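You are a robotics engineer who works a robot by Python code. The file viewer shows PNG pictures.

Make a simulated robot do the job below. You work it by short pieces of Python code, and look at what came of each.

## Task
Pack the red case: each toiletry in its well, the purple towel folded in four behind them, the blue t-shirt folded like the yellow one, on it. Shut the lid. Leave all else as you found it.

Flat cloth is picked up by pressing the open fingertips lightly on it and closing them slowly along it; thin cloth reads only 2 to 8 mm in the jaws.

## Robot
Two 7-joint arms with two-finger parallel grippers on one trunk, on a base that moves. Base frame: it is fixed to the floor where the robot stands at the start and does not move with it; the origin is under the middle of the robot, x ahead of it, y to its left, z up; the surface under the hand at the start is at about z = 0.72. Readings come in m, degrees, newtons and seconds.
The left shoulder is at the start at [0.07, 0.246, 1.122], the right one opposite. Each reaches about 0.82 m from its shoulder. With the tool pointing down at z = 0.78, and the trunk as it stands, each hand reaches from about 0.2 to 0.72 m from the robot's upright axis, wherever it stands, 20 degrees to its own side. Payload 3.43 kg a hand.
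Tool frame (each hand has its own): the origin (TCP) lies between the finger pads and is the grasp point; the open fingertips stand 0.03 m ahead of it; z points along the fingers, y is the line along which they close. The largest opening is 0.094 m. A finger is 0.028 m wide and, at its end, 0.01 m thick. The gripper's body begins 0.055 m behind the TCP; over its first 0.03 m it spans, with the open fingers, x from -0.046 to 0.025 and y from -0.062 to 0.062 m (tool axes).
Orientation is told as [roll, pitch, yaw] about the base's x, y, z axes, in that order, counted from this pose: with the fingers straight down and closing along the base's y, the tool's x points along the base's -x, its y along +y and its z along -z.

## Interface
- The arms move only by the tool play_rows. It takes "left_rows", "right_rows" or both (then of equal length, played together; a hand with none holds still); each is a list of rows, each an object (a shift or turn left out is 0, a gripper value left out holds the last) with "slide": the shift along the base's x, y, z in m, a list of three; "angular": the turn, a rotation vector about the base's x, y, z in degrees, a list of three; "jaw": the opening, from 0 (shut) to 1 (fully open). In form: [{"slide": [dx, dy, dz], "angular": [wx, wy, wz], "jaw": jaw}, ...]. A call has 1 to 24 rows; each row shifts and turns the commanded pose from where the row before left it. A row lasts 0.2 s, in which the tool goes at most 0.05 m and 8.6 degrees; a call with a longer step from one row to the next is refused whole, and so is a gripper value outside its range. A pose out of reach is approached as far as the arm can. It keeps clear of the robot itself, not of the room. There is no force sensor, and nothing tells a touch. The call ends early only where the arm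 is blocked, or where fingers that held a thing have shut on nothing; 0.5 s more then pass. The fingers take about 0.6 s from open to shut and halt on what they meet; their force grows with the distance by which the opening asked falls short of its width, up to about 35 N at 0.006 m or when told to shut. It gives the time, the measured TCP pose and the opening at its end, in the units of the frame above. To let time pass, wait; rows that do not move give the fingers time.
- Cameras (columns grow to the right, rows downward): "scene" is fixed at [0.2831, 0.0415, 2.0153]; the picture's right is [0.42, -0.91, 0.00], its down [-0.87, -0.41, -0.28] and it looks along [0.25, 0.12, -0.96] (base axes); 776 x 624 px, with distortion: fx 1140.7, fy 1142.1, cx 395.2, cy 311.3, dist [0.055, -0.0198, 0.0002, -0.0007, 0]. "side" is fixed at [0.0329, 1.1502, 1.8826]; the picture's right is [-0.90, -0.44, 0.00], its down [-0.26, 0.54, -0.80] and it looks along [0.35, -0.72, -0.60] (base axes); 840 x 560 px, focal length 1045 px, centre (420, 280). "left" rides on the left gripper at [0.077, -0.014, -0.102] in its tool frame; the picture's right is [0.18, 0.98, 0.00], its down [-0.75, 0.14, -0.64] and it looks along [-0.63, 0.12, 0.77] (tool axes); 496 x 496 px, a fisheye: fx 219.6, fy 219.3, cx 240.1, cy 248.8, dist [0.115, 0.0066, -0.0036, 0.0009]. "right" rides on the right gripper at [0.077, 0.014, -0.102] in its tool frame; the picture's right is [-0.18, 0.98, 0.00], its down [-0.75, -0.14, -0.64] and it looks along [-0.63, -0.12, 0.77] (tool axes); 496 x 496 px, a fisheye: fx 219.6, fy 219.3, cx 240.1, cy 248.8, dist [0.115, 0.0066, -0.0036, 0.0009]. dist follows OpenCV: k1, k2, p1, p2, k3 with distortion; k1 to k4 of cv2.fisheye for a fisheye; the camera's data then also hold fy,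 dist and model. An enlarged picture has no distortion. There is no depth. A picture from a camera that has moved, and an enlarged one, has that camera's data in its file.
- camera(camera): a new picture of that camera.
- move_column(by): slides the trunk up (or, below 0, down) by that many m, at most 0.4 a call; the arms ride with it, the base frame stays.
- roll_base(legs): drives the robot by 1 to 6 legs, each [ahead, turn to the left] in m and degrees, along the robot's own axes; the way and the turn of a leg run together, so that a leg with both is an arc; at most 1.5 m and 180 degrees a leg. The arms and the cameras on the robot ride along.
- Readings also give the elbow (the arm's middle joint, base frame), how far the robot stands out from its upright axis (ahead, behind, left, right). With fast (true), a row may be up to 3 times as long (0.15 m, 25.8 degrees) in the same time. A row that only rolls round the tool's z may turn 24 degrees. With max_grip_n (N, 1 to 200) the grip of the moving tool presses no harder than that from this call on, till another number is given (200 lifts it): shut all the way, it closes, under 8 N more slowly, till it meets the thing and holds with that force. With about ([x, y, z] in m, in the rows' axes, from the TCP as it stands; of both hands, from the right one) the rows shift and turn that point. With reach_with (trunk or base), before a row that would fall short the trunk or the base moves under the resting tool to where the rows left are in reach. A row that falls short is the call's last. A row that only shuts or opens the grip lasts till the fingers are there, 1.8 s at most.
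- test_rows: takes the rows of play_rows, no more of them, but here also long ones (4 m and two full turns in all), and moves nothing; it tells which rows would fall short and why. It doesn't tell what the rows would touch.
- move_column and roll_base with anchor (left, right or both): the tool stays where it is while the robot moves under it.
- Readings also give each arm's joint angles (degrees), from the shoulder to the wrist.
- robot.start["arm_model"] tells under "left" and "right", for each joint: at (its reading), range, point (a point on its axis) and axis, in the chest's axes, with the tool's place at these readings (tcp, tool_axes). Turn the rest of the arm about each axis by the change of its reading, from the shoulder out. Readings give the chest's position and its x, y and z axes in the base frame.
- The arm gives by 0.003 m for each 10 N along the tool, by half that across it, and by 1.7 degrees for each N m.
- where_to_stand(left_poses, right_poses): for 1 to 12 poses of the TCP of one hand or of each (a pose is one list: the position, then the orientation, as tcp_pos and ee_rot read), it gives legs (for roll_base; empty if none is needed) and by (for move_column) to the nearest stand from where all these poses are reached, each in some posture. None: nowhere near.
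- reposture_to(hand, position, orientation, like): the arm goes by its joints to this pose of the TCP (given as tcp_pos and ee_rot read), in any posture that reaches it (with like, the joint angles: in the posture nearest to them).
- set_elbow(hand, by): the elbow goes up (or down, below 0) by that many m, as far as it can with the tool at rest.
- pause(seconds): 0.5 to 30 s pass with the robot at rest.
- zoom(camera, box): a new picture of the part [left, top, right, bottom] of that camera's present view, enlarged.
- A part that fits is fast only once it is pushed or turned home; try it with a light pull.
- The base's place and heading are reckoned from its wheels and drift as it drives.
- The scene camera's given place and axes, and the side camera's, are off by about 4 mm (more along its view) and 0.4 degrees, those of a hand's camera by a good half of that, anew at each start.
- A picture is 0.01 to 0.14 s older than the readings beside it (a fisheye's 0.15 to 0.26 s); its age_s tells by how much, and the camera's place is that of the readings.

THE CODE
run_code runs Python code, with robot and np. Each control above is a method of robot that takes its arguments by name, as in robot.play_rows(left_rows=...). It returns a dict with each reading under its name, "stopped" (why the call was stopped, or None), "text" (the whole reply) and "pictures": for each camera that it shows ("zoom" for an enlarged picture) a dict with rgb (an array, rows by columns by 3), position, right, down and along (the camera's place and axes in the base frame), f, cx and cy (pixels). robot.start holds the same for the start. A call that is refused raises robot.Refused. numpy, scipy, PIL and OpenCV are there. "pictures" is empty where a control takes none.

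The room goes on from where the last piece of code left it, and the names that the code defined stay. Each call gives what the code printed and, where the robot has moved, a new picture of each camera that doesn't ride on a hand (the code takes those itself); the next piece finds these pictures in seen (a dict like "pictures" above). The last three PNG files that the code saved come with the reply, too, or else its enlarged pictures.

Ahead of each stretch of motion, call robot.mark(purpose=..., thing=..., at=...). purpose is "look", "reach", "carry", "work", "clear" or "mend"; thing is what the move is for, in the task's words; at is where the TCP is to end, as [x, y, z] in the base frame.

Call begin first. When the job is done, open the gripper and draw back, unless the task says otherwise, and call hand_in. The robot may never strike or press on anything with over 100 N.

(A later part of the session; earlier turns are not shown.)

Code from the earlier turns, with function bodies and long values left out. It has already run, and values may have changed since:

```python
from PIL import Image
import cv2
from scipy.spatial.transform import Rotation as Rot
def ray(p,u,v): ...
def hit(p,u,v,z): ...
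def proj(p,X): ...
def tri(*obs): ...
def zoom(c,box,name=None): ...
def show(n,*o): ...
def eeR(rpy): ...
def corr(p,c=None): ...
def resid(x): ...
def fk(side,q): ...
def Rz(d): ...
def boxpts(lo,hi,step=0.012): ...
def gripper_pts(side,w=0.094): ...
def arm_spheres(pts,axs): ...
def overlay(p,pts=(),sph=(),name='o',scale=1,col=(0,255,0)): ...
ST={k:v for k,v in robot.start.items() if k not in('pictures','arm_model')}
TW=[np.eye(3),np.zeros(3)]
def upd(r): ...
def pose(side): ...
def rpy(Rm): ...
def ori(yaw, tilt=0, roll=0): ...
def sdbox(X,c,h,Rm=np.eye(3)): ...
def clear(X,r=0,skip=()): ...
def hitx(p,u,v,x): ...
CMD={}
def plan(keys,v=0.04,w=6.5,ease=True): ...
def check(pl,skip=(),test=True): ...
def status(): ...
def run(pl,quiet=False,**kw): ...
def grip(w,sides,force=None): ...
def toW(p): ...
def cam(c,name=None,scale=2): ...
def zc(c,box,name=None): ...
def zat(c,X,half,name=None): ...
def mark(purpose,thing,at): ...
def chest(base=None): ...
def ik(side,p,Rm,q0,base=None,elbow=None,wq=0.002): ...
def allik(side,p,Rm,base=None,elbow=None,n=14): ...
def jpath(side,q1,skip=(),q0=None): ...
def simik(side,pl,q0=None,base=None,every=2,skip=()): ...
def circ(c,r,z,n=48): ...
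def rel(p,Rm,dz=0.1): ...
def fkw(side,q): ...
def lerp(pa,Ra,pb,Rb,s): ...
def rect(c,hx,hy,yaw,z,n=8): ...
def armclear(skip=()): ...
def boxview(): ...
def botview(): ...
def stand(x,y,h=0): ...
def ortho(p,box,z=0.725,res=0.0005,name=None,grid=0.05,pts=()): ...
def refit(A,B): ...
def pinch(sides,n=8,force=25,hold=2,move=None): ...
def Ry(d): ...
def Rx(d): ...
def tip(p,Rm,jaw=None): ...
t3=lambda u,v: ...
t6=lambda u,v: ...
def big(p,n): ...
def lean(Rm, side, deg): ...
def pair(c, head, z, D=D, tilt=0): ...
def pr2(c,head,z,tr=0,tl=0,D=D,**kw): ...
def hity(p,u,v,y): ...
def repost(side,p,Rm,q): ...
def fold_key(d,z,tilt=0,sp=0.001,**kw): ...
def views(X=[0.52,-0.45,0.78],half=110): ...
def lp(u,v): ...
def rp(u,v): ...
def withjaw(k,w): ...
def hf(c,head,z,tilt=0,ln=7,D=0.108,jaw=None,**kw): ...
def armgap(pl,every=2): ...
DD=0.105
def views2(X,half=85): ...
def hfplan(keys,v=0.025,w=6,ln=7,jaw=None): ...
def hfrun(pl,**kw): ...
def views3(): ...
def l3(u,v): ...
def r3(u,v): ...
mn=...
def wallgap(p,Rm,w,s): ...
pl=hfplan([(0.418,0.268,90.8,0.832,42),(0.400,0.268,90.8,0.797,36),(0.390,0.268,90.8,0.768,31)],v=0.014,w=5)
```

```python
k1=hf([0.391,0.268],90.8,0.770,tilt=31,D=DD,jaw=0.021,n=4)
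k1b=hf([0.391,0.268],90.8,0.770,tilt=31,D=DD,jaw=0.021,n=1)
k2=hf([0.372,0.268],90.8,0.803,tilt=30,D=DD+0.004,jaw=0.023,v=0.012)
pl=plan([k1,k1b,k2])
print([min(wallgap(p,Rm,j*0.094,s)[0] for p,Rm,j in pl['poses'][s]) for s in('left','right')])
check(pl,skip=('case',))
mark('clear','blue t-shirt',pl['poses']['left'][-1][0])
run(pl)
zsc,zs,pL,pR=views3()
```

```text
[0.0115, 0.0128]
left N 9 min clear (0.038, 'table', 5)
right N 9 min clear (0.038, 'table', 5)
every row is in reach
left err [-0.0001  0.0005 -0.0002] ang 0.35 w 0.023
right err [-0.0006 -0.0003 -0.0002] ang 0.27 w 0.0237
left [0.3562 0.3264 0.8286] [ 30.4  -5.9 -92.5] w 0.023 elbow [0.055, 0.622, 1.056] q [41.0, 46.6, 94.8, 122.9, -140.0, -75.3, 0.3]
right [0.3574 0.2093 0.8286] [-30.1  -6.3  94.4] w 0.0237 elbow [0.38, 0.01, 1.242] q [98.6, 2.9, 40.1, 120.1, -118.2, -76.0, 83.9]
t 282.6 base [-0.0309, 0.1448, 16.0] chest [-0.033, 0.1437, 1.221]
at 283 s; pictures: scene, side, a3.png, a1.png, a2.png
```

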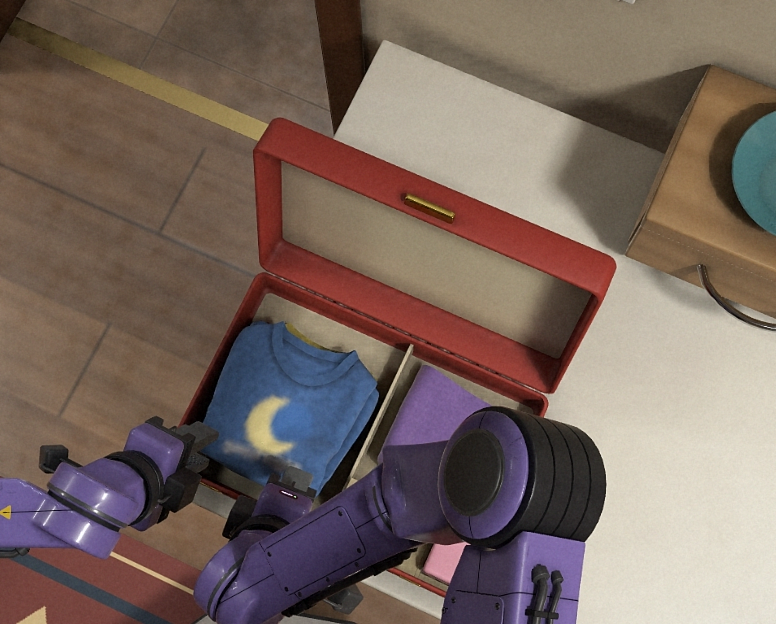

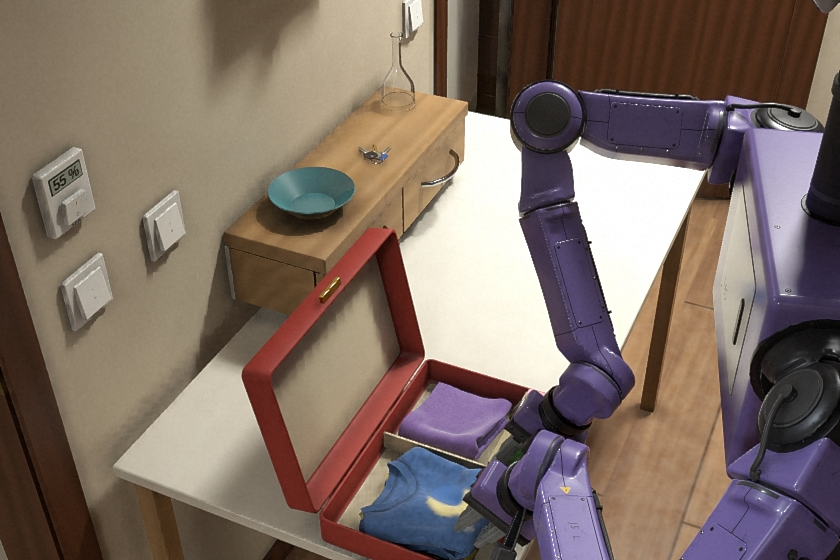

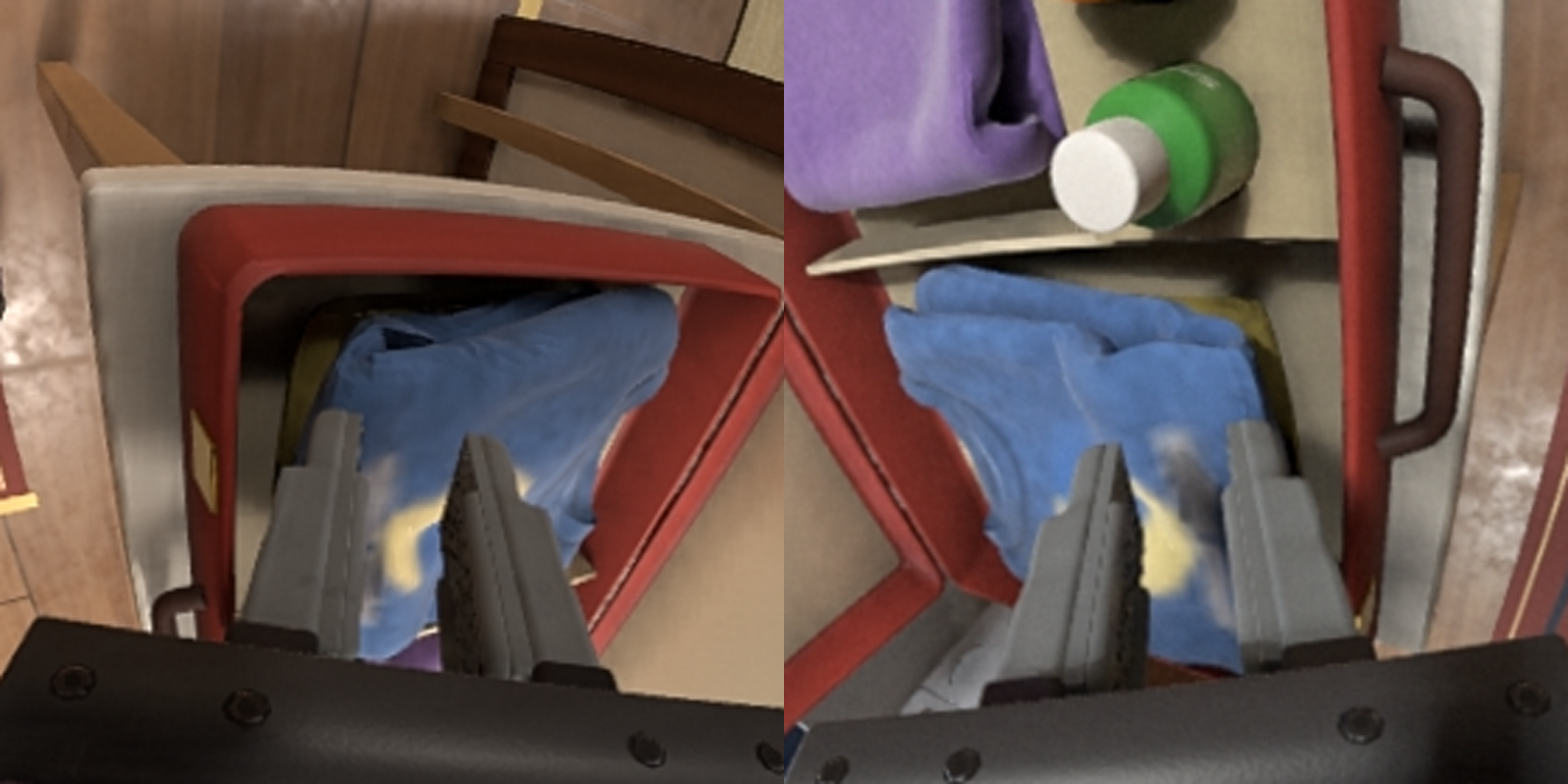

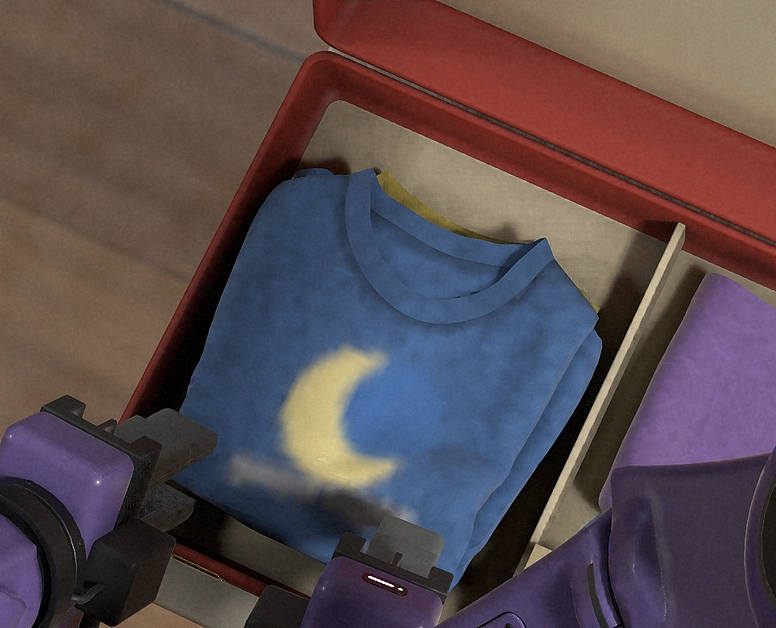

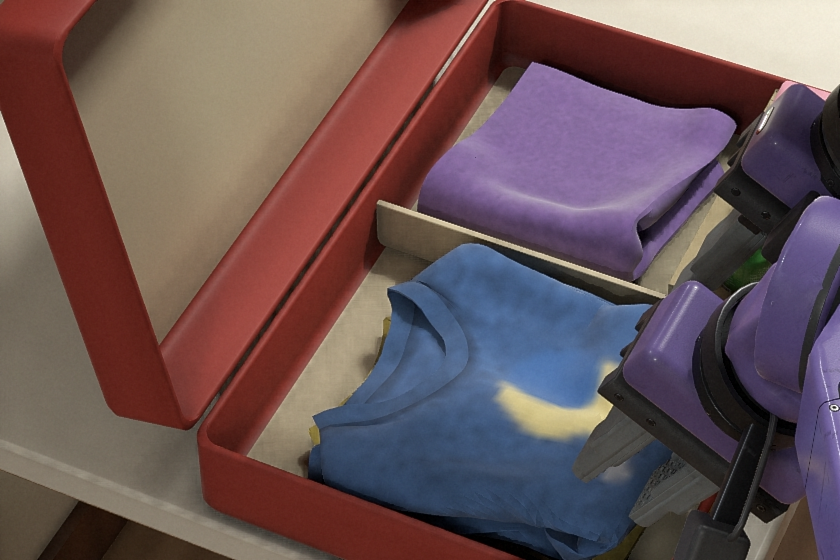

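```python
g1=zat('scene',[0.644,0.188,1.019],52,'a1');g2=zat('side',[0.644,0.188,1.019],47,'a2');g3=zat('side',[0.61,0.36,0.89],110,'a3')
```

```text
at 283 s; pictures: a1.png, a2.png, a3.png
```

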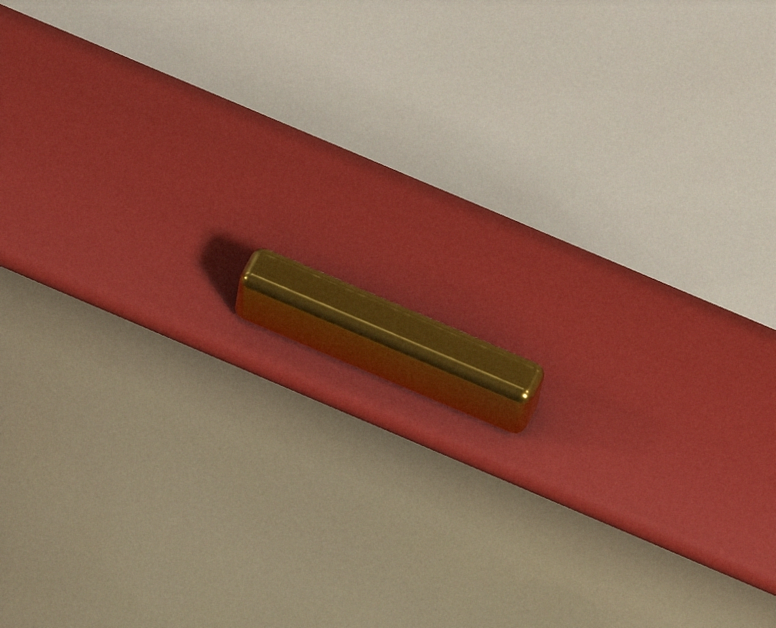

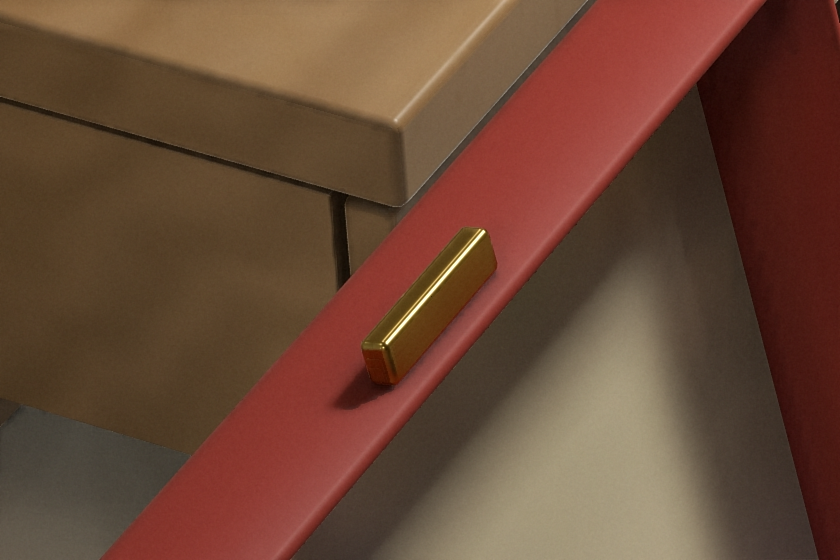

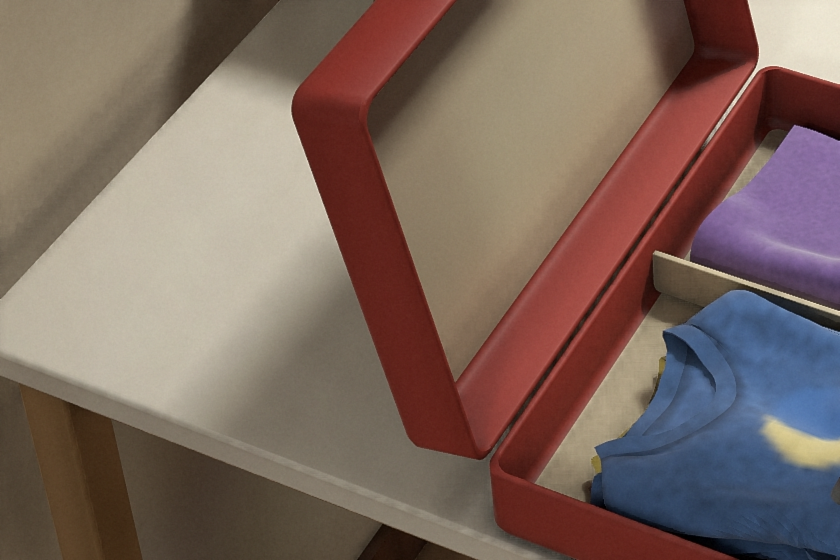

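```python
A=show('top front +y',(g1,244,279),(g2,385,348))
B=show('top front -y',(g1,528,401),(g2,487,232))
C=show('top back +y',(g1,259,249),(g2,362,343))
E=show('top back -y',(g1,545,367),(g2,466,226))
F=show('base front +y',(g1,235,316),(g2,392,385))
G=show('base front -y',(g1,520,434),(g2,498,267))
print('centre top',(A+B+C+E)/4,'len',np.linalg.norm(A-B),'thick',np.linalg.norm(A-C),'h',np.linalg.norm(A-F),(A-F)/np.linalg.norm(A-F))
# side face of lid at y~0.366
for nm,uv in dict(hinge=(491,459),lid_back_bot=(412,447),lid_rim_top=(366,100),lid_back_top=(292,100),case_back_bot=(496,528)).items():
    print(nm,hity(g3,*uv,0.366))
sc=cam('scene')
for uv in [(265,272),(548,393)]: print('hinge',hit(sc,*uv,0.77))
for uv in [(200,486),(420,587),(300,531)]: print('front',hit(sc,*uv,0.77))
```

```text
top front +y [0.6408 0.2116 1.0177] [0.0001, 0.0001]
top front -y [0.6415 0.1631 1.0172] [0.0001, 0.0001]
top back +y [0.6466 0.2117 1.0172] [0.0002, 0.0002]
top back -y [0.6475 0.163  1.0171] [0.0002, 0.0002]
base front +y [0.6387 0.212  1.0077] [0.0007, 0.0007]
base front -y [0.6393 0.163  1.0077] [0.0, 0.0]
centre top [0.6441 0.1873 1.0173] len 0.04849731221779252 thick 0.005848354407658692 h 0.010168035531677439 [ 0.2003 -0.045   0.9787]
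hinge [0.5734 0.366  0.7776]
lid_back_bot [0.6241 0.366  0.7619]
lid_rim_top [0.6257 0.366  1.0143]
lid_back_top [0.6708 0.366  0.9969]
case_back_bot [0.5746 0.366  0.7203]
hinge [0.5779 0.36   0.77  ]
hinge [0.5876 0.0099 0.77  ]
front [0.3301 0.3114 0.77  ]
front [0.3366 0.0496 0.77  ]
front [0.3338 0.1912 0.77  ]
at 283 s; pictures: none, as the robot has not moved
```

```python
def lineX(obs,y=0.187):
    A=[[0,1,0]];b=[y]
    for p,uv1,uv2 in obs:
        o,d1=ray(p,*uv1);_,d2=ray(p,*uv2);n=np.cross(d1,d2);n/=np.linalg.norm(n);A.append(n);b.append(n@o)
    return np.linalg.lstsq(np.array(A),np.array(b),rcond=None)[0]
print('lid rim outer edge',lineX([(g1,(0,268),(775,596)),(g2,(288,560),(768,0))]))
print('lid back top edge',lineX([(g1,(0,5),(775,330)),(g2,(103,560),(598,0))]))
h1=zat('scene',[0.58,0.187,0.775],150,'a1')
h2=zat('side',[0.58,0.187,0.775],90,'a2')
Image.fromarray(cv2.resize(pR['rgb'][30:330,200:420],None,fx=3,fy=3,interpolation=cv2.INTER_CUBIC)).save('a3.png')
```

```text
lid rim outer edge [0.6309 0.187  1.0068]
lid back top edge [0.6757 0.187  0.9966]
at 283 s; pictures: a1.png, a2.png, a3.png
```

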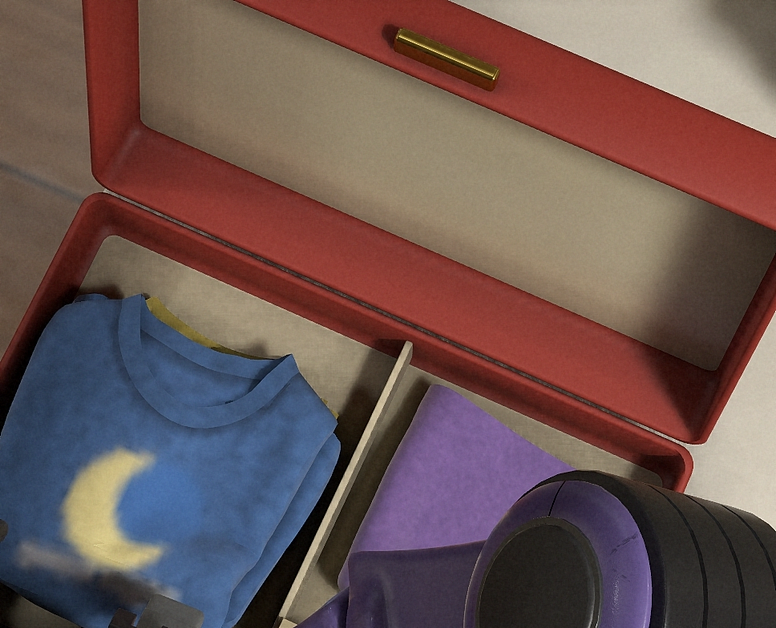

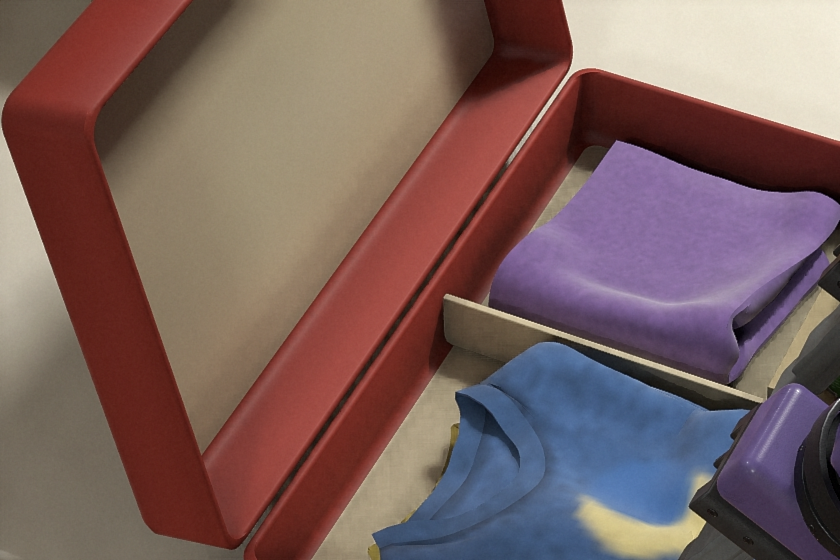

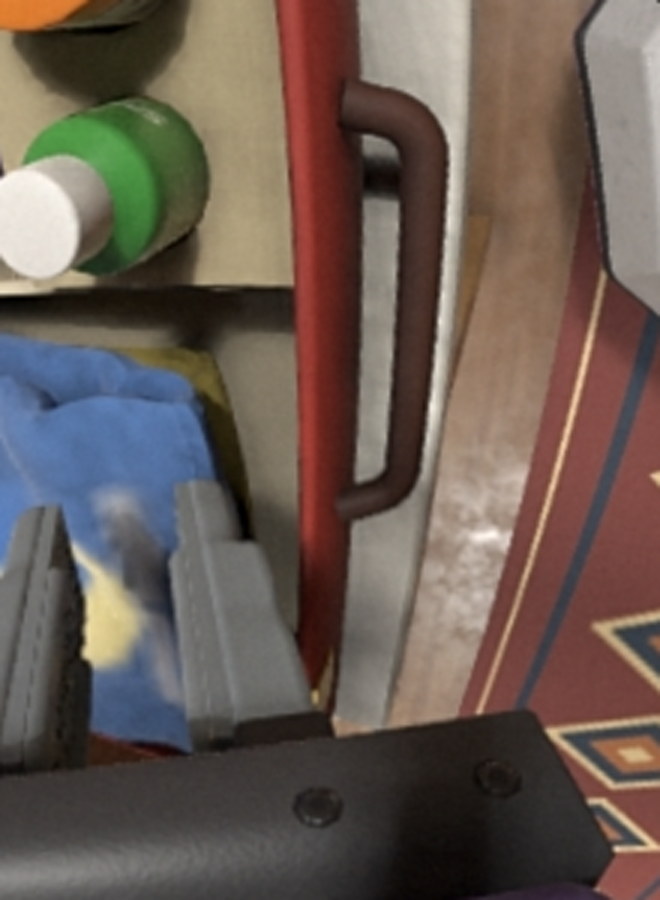

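```python
print('hinge',lineX([(h1,(115,195),(680,445)),(h2,(248,538),(563,82))]))
def r4(u,v): return (200+u/3,30+v/3)
print('front rim inner',[hit(pR,*r4(*uv),0.770) for uv in [(282,60),(297,300),(301,550)]])
print('front bottom',[hit(pR,*r4(*uv),0.721) for uv in [(358,30),(361,300),(343,600)]])
for nm,uv in dict(root1=(345,103),root2=(340,507)).items(): print(nm,hitx(pR,*r4(*uv),0.339))
print('handle bar',[hit(pR,*r4(*uv),0.745) for uv in [(422,200),(405,450)]])
print('right cam: bottle',hit(pR,*r4(33,222),0.802))
print('ext',hity(g3,250,550,0.366) if False else '', hity(h2,246,552,0.362),hity(h2,236,548,0.362))
```

```text
hinge [0.5807 0.187  0.7723]
front rim inner [array([0.3437, 0.1238, 0.77  ]), array([0.343 , 0.1676, 0.77  ]), array([0.3419, 0.2325, 0.77  ])]
front bottom [array([0.341 , 0.1194, 0.721 ]), array([0.3402, 0.1838, 0.721 ]), array([0.3397, 0.2938, 0.721 ])]
root1 [0.339  0.1334 0.7446]
root2 [0.339  0.2381 0.7408]
handle bar [array([0.323 , 0.1525, 0.745 ]), array([0.3219, 0.2133, 0.745 ])]
right cam: bottle [0.3784 0.1429 0.802 ]
ext  [0.576  0.362  0.7698] [0.5811 0.362  0.7699]
at 283 s; pictures: none, as the robot has not moved
```

```python
HG=np.array([0.581,0.1865,0.771]);YW=0.8
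def lidkey(phi,u=0.2458,w=0.0105,th=None,jaw=None,side='right',**kw):
    th=phi if th is None else th
    p=HG+Rz(YW)@Ry(-phi)@np.array([w,0,u])
    return {side:tip(p,Rz(YW)@Ry(-th)@ori(90 if side=='right' else -90),jaw),**kw}
print(lidkey(-12)['right'][0]+lidkey(-12)['right'][1]@[0,0,0.03])
for s,q0 in (('right',[118,15,50,100,-70,-70,20]),('left',[70,25,100,80,-60,-100,-20])):
    q=np.array(q0,float)
    for phi in (-12,0,15,30,45,60,75,90):
        k=lidkey(phi,side=s)[s];q,e,el,sp=ik(s,k[0],k[1],q,None,wq=0.05)
        print(s,phi,np.round(q),round(e,4),np.round(el,2),np.round(k[0]+k[1]@[0,0,-0.19],3),clear(sp[:,:3],sp[:,3],skip=('lid',)))
```

```text
[0.6424 0.1874 1.0092]
right -12 [  97.    9.   71.   36.  -25. -115.  -12.] 0.0 [ 0.42 -0.01  1.25] [0.688 0.188 1.224] (0.2069, 'wall')
right 0 [105.  26.  70.  77. -44. -97.   2.] 0.0 [ 0.42 -0.1   1.28] [0.591 0.187 1.237] (0.3035, 'wall')
right 15 [111.  34.  68. 107. -66. -88.  22.] 0.0 [ 0.4  -0.14  1.3 ] [0.471 0.185 1.224] (0.3605, 'case')
right 30 [112.  31.  63. 126. -86. -91.  50.] 0.0 [ 0.4  -0.12  1.31] [0.357 0.183 1.18 ] (0.3219, 'case')
right 45 [ 110.   16.   54.  134.  -96. -107.   84.] 0.0 [ 0.41 -0.05  1.3 ] [0.259 0.182 1.108] (0.2614, 'case')
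right 60 [ 104.  -12.   42.  128.  -89. -124.  120.] 0.0 [0.38 0.08 1.27] [0.183 0.181 1.013] (0.2003, 'case')
right 75 [  82.  -23.   30.  111.  -66. -162.  155.] 0.0 [0.34 0.12 1.16] [0.134 0.18  0.902] (0.1505, 'case')
right 90 [  62.  -23.   19.   88.  -76. -164.  153.] 0.0342 [0.31 0.11 1.07] [0.115 0.18  0.782] (0.099, 'table')
left -12 [  91.  -23.   90.   18.  -52. -106.  -30.] 0.0707 [0.28 0.34 1.22] [0.688 0.188 1.224] (0.2979, 'wall')
left 0 [  92.  -23.   90.   24.  -54. -109.  -23.] 0.0067 [0.28 0.34 1.23] [0.591 0.187 1.237] (0.3118, 'wall')
left 15 [ 94.   2.  86.  79. -70. -96.   3.] 0.0 [0.28 0.46 1.24] [0.471 0.185 1.224] (0.3605, 'case')
left 30 [ 93.  10.  81. 106. -92. -93.  25.] 0.0 [0.27 0.5  1.23] [0.357 0.183 1.18 ] (0.322, 'case')
left 45 [  89.    9.   71.  121. -114. -102.   49.] 0.0 [0.27 0.5  1.2 ] [0.259 0.182 1.108] (0.2615, 'case')
left 60 [  77.    5.   58.  122. -133. -121.   69.] 0.0 [0.27 0.48 1.14] [0.183 0.181 1.013] (0.2004, 'case')
left 75 [  62.    0.   46.  109. -150. -134.   82.] 0.0 [0.24 0.45 1.07] [0.134 0.18  0.902] (0.1505, 'case')
left 90 [  46.   -5.   37.   83. -163. -139.   94.] 0.0 [0.2  0.42 1.01] [0.115 0.18  0.782] (0.1127, 'table')
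at 283 s; pictures: none, as the robot has not moved
```

```python
def rows_for(keys,side):
    p,Rm=pose(side);rows=[]
    for k in keys:
        p2,R2=k[side][:2];rows.append({'slide':(TW[0].T@(p2-p)).tolist(),'angular':(TW[0].T@Rot.from_matrix(R2@Rm.T).as_rotvec(degrees=True)).tolist()});p,Rm=p2,R2
    return rows
phis=np.linspace(-12,90,15)
pre=[{'right':tip([0.40,0.17,0.95],Rz(0.8)@Ry(-25)@ori(90))},{'right':tip([0.56,0.185,1.07],Rz(0.8)@Ry(-5)@ori(90))},lidkey(-12,u=0.28,th=-6)]
for th0,th1 in ((-12,90),(-6,80),(-6,72)):
    ks=pre+[lidkey(f,th=np.interp(f,[-12,10,60,90],[th0,10,58,th1])) for f in phis]
    lrows=[{'slide':(TW[0].T@np.array([-0.06,0.17,0.08])).tolist()}]+[{'slide':[0,0,0]}]*(len(ks)-1)
    print(th0,th1,robot.test_rows(right_rows=rows_for(ks,'right'),left_rows=lrows)['text'])
def towheel(k):
    p,Rm=k[:2];return [float(a) for a in np.r_[TW[0].T@(p-TW[1]),rpy(TW[0].T@Rm)]]
print(robot.where_to_stand(right_poses=[towheel(lidkey(f,th=t)['right']) for f,t in ((-12,-6),(20,20),(45,45),(70,66),(90,80))])['text'])
```

```text
-12 90 every row is in reach
-6 80 every row is in reach
-6 72 every row is in reach
legs: [[0.075, 0.0]]
by: 0.0
at 283 s; pictures: scene, side
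```

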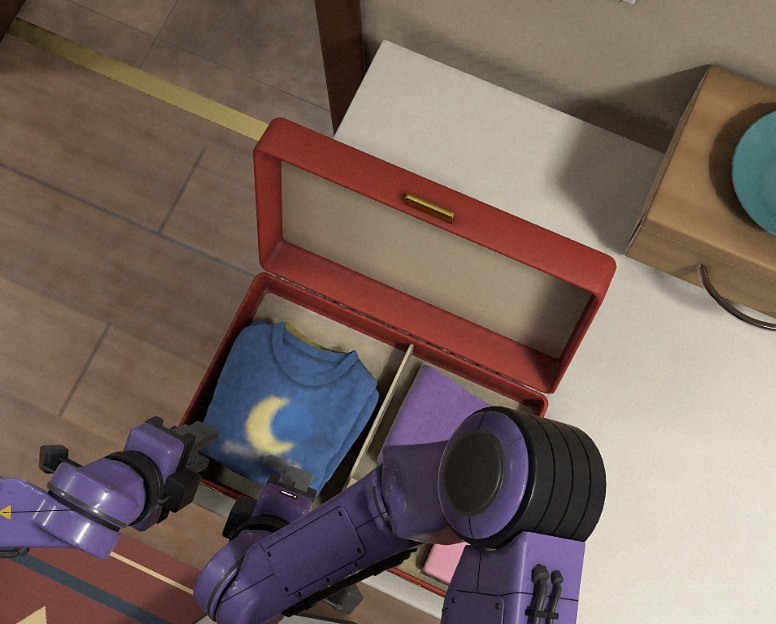

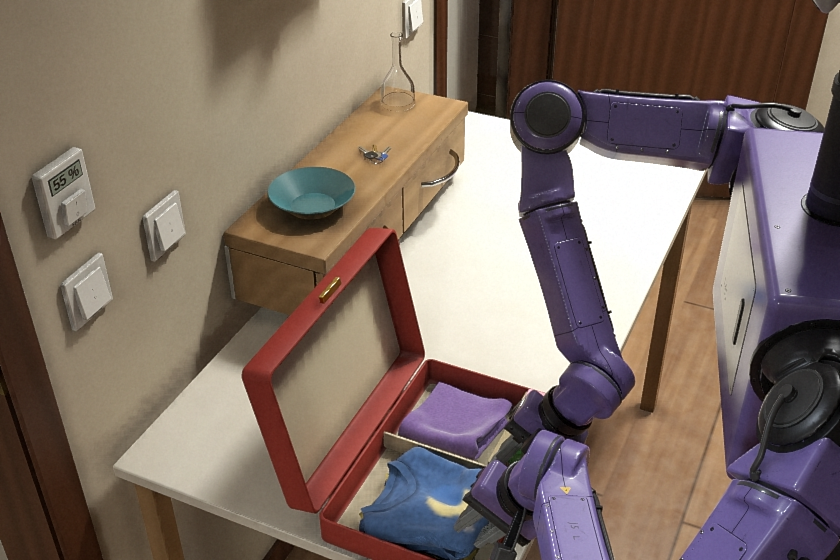

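```python
ks=[{'right':tip([0.375,0.20,0.90],Rz(0.8)@Ry(-26)@ori(90,4),0.028),'left':tip([0.345,0.37,0.87],Rz(0.8)@Ry(-24)@ori(-90,5),0.04)},
    {'right':tip([0.53,0.188,1.055],Rz(0.8)@Ry(-8)@ori(90),0.03),'left':tip([0.27,0.50,0.91],Rz(0.8)@Ry(-12)@ori(-80,0),0.07)},
    {**lidkey(-12,u=0.283,w=0.004,th=-8,jaw=0.03),'v':0.03}]
pl=plan(ks,v=0.042,w=6)
check(pl);print(armgap(pl))
mark('reach','lid',pl['poses']['right'][-1][0])
run(pl)
pR=cam('right');pL=cam('left')
u,v=proj(pR,[0.644,0.187,1.0175])[0];zr=zc('right',[u-55,v-55,u+55,v+55],'a3')
zs=zat('side',[0.644,0.188,1.03],50,'a1');zs_in=zat('side',[0.46,0.185,0.76],125,'a2')
```

```text
left N 13 min clear (0.0208, 'case', 0)
right N 13 min clear (0.0208, 'case', 0)
every row is in reach
[0.04, 0.053, 0.079, 0.104, 0.134, 0.176, 0.224, 0.27, 0.308, 0.332, 0.36, 0.383, 0.383, 0.383]
left err [-0.0005 -0.0005  0.0003] ang 0.3 w 0.0701
right err [-0.0008  0.0002  0.0003] ang 0.23 w 0.0306
left [0.2632 0.4995 0.9396] [ 12.1  -2.1 -79.3] w 0.0701 elbow [-0.074, 0.687, 1.202] q [52.9, 86.9, 105.2, 142.5, -94.0, -82.3, -11.4]
right [0.6471 0.1876 1.077 ] [ 8.1  0.1 91. ] w 0.0306 elbow [0.383, -0.027, 1.283] q [104.8, 11.6, 63.1, 44.3, -21.7, -110.4, -11.9]
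t 285.7 base [-0.031, 0.1448, 16.0] chest [-0.033, 0.1435, 1.2222]
at 286 s; pictures: scene, side, a3.png, a1.png, a2.png
```

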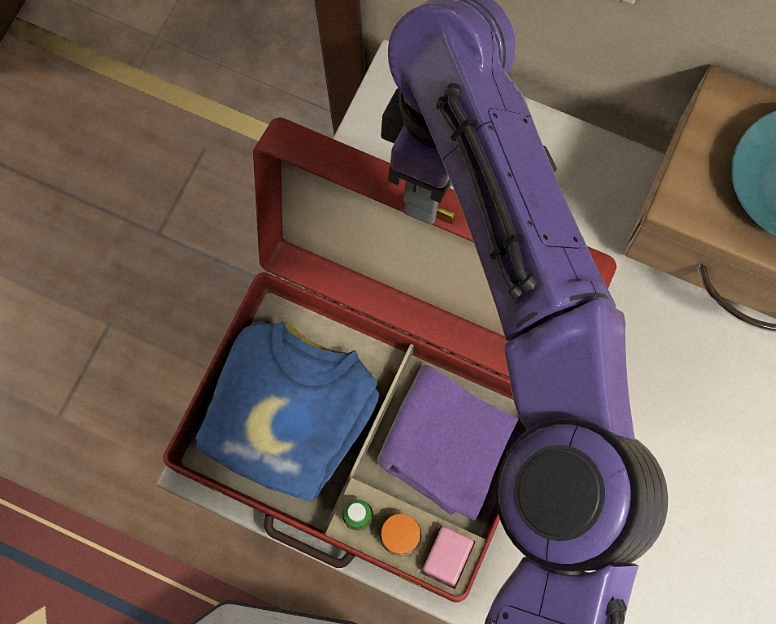

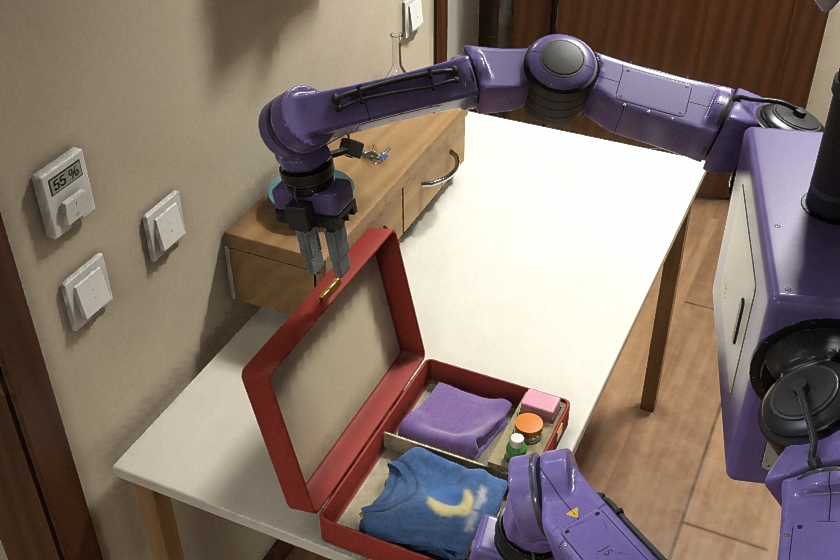

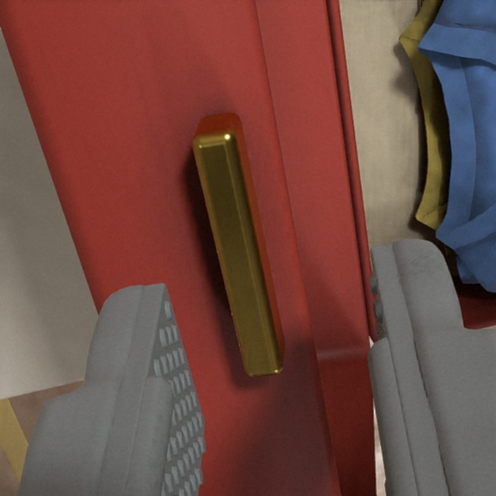

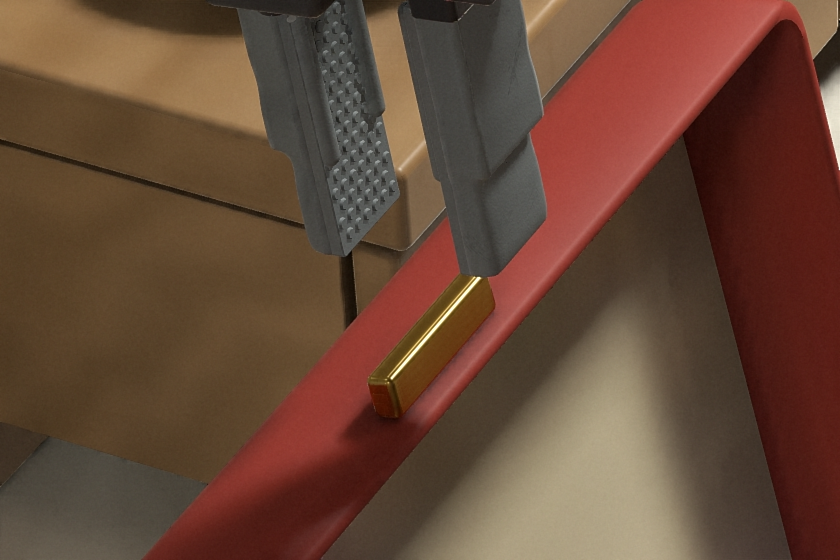

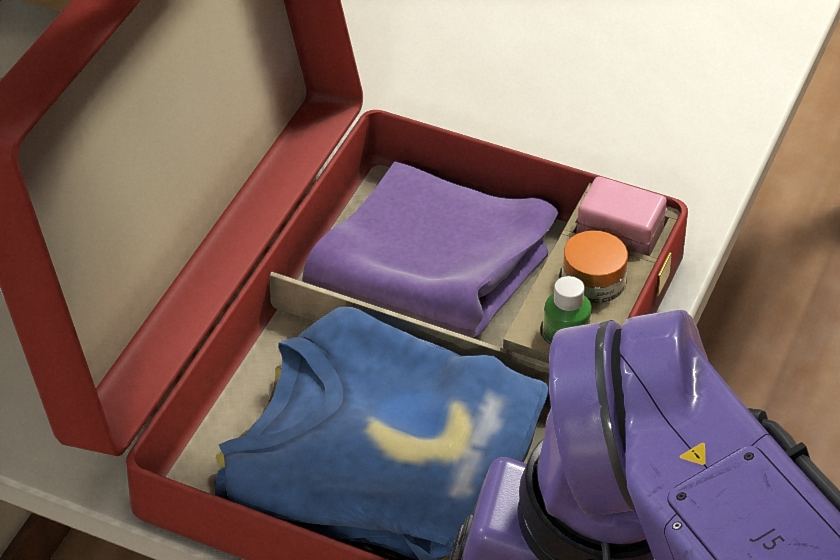

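```python
zc_=zat('scene',[0.46,0.19,0.76],170,'a1')
im=ortho(zc_,(0.32,0.60,0.0,0.38),0.76,0.0004,'a2')
for nm,uv in dict(a=(192,138),b=(238,135),c=(247,376),d=(285,372)).items(): print(nm,hit(zr,*uv,1.0173))
print('seen centre',np.mean([hit(zr,*uv,1.0173) for uv in [(192,138),(238,135),(247,376),(285,372)]],0))
# where the side camera sees the fingertips against where the arm reckons them
p,Rm=pose('right');w=ST['right_width']/2
for q in ([-0.014,w,0.03],[-0.014,-w,0.03],[0.014,w,0.03],[0.014,-w,0.03]): print(q,proj(zs,p+Rm@np.array(q))[0].round())
Image.fromarray(cv2.resize(pL['rgb'],None,fx=1.6,fy=1.6,interpolation=cv2.INTER_CUBIC)).save('a3.png')
```

```text
a [0.6498 0.1624 1.0173]
b [0.642  0.1636 1.0173]
c [0.6492 0.211  1.0173]
d [0.6414 0.212  1.0173]
seen centre [0.6456 0.1873 1.0173]
[-0.014, 0.0153, 0.03] [452. 268.]
[-0.014, -0.0153, 0.03] [342. 251.]
[0.014, 0.0153, 0.03] [507. 204.]
[0.014, -0.0153, 0.03] [398. 189.]
at 286 s; pictures: a1.png, a2.png, a3.png
```

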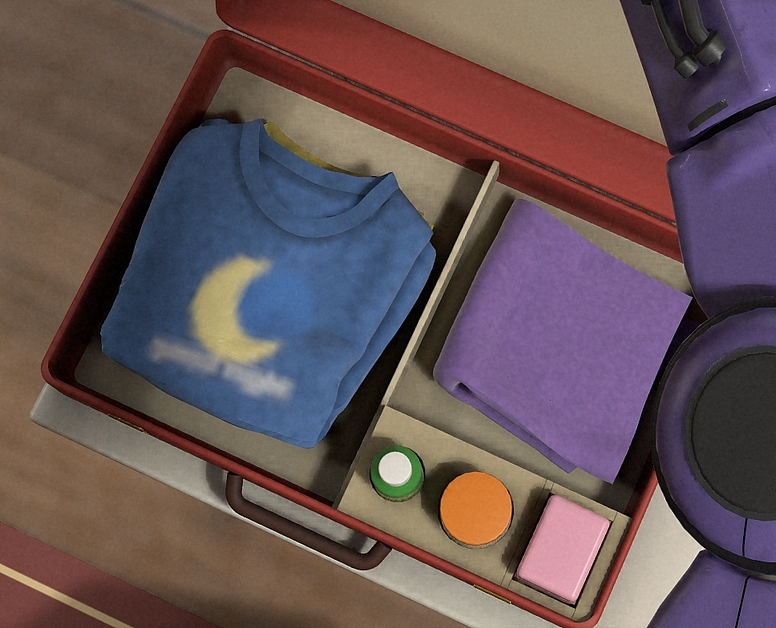

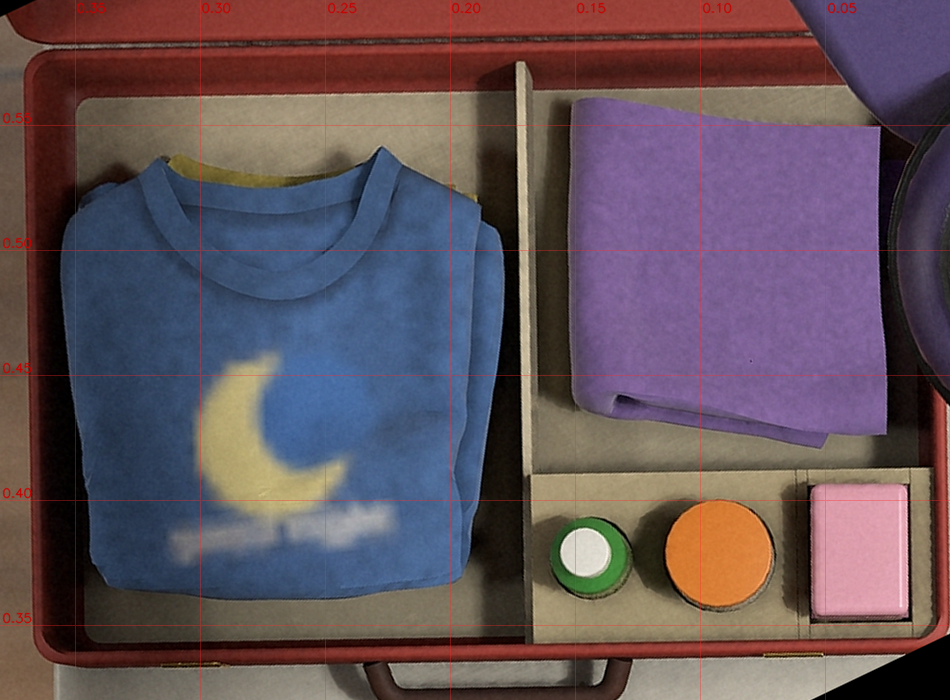

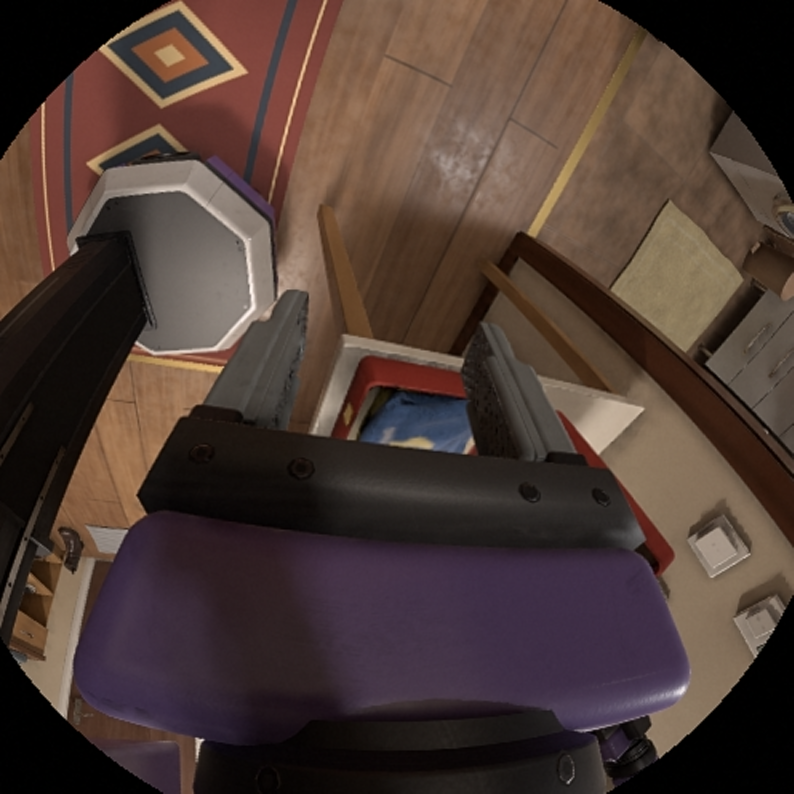

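```python
TW[1]=TW[1]+np.array([-0.0015,0,0]);CMD.clear()
pl=plan([lidkey(-12,u=0.262,w=0.0095,th=-10,jaw=0.022,v=0.012),lidkey(-12,u=0.2466,th=-10,jaw=0.02,v=0.008)])
check(pl,skip=('lid',))
mark('reach','lid',pl['poses']['right'][-1][0])
run(pl)
grip(0.0,['right'],force=25)
zs=zat('side',[0.644,0.188,1.03],50,'a1')
pR=cam('right');u,v=proj(pR,[0.644,0.187,1.0175])[0];zr=zc('right',[u-45,v-45,u+45,v+45],'a3');print(pose('right')[0]+pose('right')[1]@[0,0,0.03])
```

```text
right N 4 min clear (0.212, 'wall', 2, 'wrist')
every row is in reach
right err [ 0.0008 -0.0001 -0.0002] ang 0.43 w 0.0189
left [0.2617 0.4998 0.9394] [ 12.1  -2.1 -79.3] w 0.0701 elbow [-0.074, 0.687, 1.202] q [52.9, 86.9, 105.2, 142.5, -94.0, -82.3, -11.5]
right [0.6485 0.1873 1.0394] [ 9.9  0.  90.4] w 0.0189 elbow [0.385, -0.018, 1.261] q [100.5, 9.8, 61.9, 40.2, -21.8, -108.4, -14.7]
t 287.5 base [-0.0309, 0.1448, 16.0] chest [-0.0329, 0.1436, 1.2222]
grip None [0.0078]
[0.6431 0.1876 1.0101]
at 288 s; pictures: scene, side, a1.png, a3.png
```

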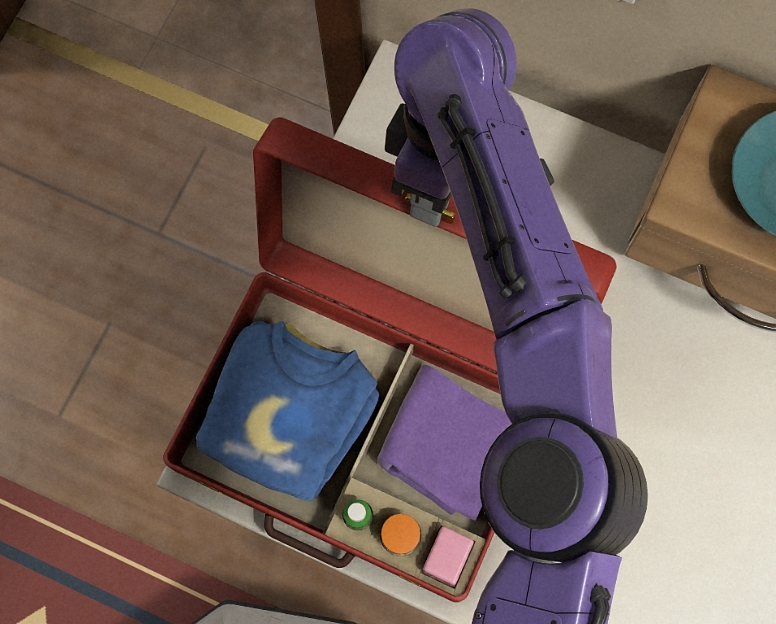

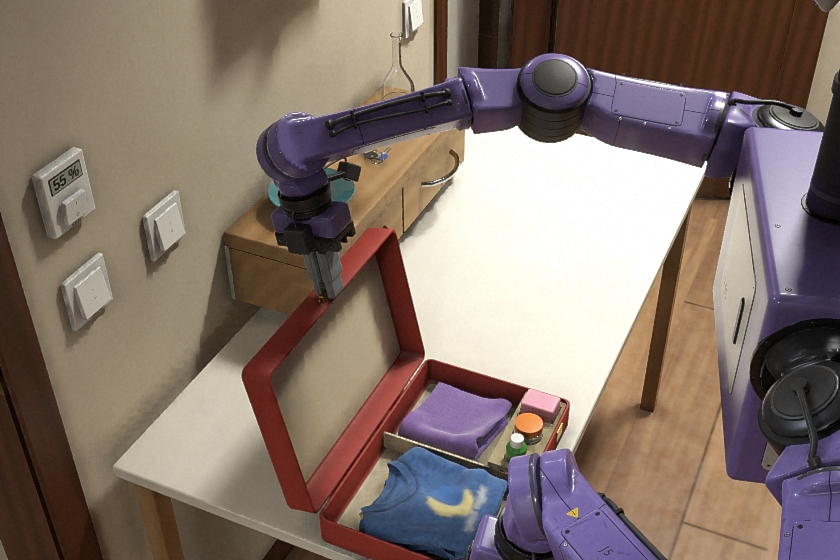

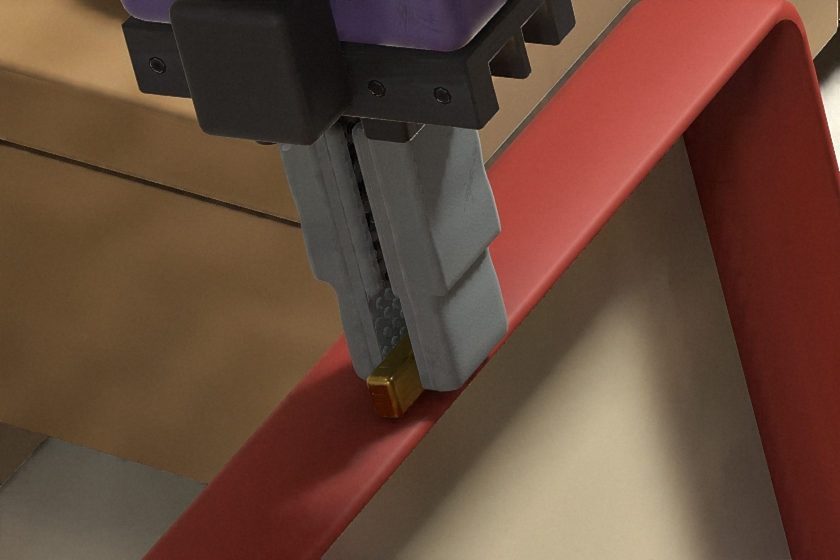

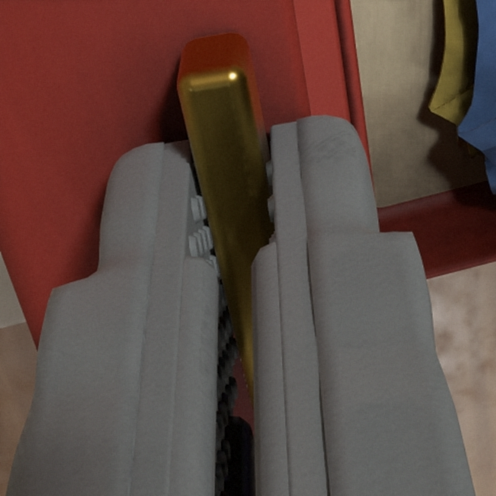

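```python
TH=lambda f:float(np.interp(f,[-12,5,55,90],[-10,5,55,85]))
def arc(f0,f1,step=4.0,u=0.2464):
    n=int(np.ceil(abs(f1-f0)/step))+1
    s=np.arange(1,n+1)/n;e=np.minimum(1,np.minimum(np.arange(1,n+1),np.arange(n,0,-1))/1.6);s=np.cumsum(e)/e.sum()
    return plan([lidkey(f,u=u,th=TH(f),n=1) for f in f0+(f1-f0)*s])
ref=zat('side',[0.42,0.1,0.76],80)
pl=arc(-12,5,3.5);check(pl,skip=('lid',))
mark('work','lid',lidkey(90,th=85)['right'][0])
run(pl)
now=zat('side',[0.42,0.1,0.76],80,'a2')
def shift(a,b,box):
    x0,y0,x1,y1=box;g=lambda p:cv2.cvtColor(p['rgb'][y0:y1,x0:x1],cv2.COLOR_RGB2GRAY).astype(np.float32)
    return cv2.phaseCorrelate(g(a),g(b))
print(shift(ref,now,(520,120,760,330)))
zs=zat('side',lidkey(5)['right'][0],50,'a1')
```

```text
right N 6 min clear (0.2143, 'wall', 0, 'wrist')
every row is in reach
right err [ 0.0007 -0.      0.    ] ang 0.33 w 0.0078
left [0.2618 0.4998 0.9394] [ 12.1  -2.1 -79.3] w 0.0701 elbow [-0.074, 0.687, 1.202] q [52.9, 86.9, 105.1, 142.4, -94.1, -82.3, -11.5]
right [0.568  0.1863 1.0473] [-5.1 -0.3 90.9] w 0.0078 elbow [0.371, -0.105, 1.328] q [116.3, 25.9, 57.2, 88.2, -45.7, -82.5, 1.3]
t 289.9 base [-0.0309, 0.1448, 16.0] chest [-0.0329, 0.1437, 1.2225]
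((-0.00228907590695826, -0.0021036955305504534), 0.9970999291281641)
at 290 s; pictures: scene, side, a2.png, a1.png
```

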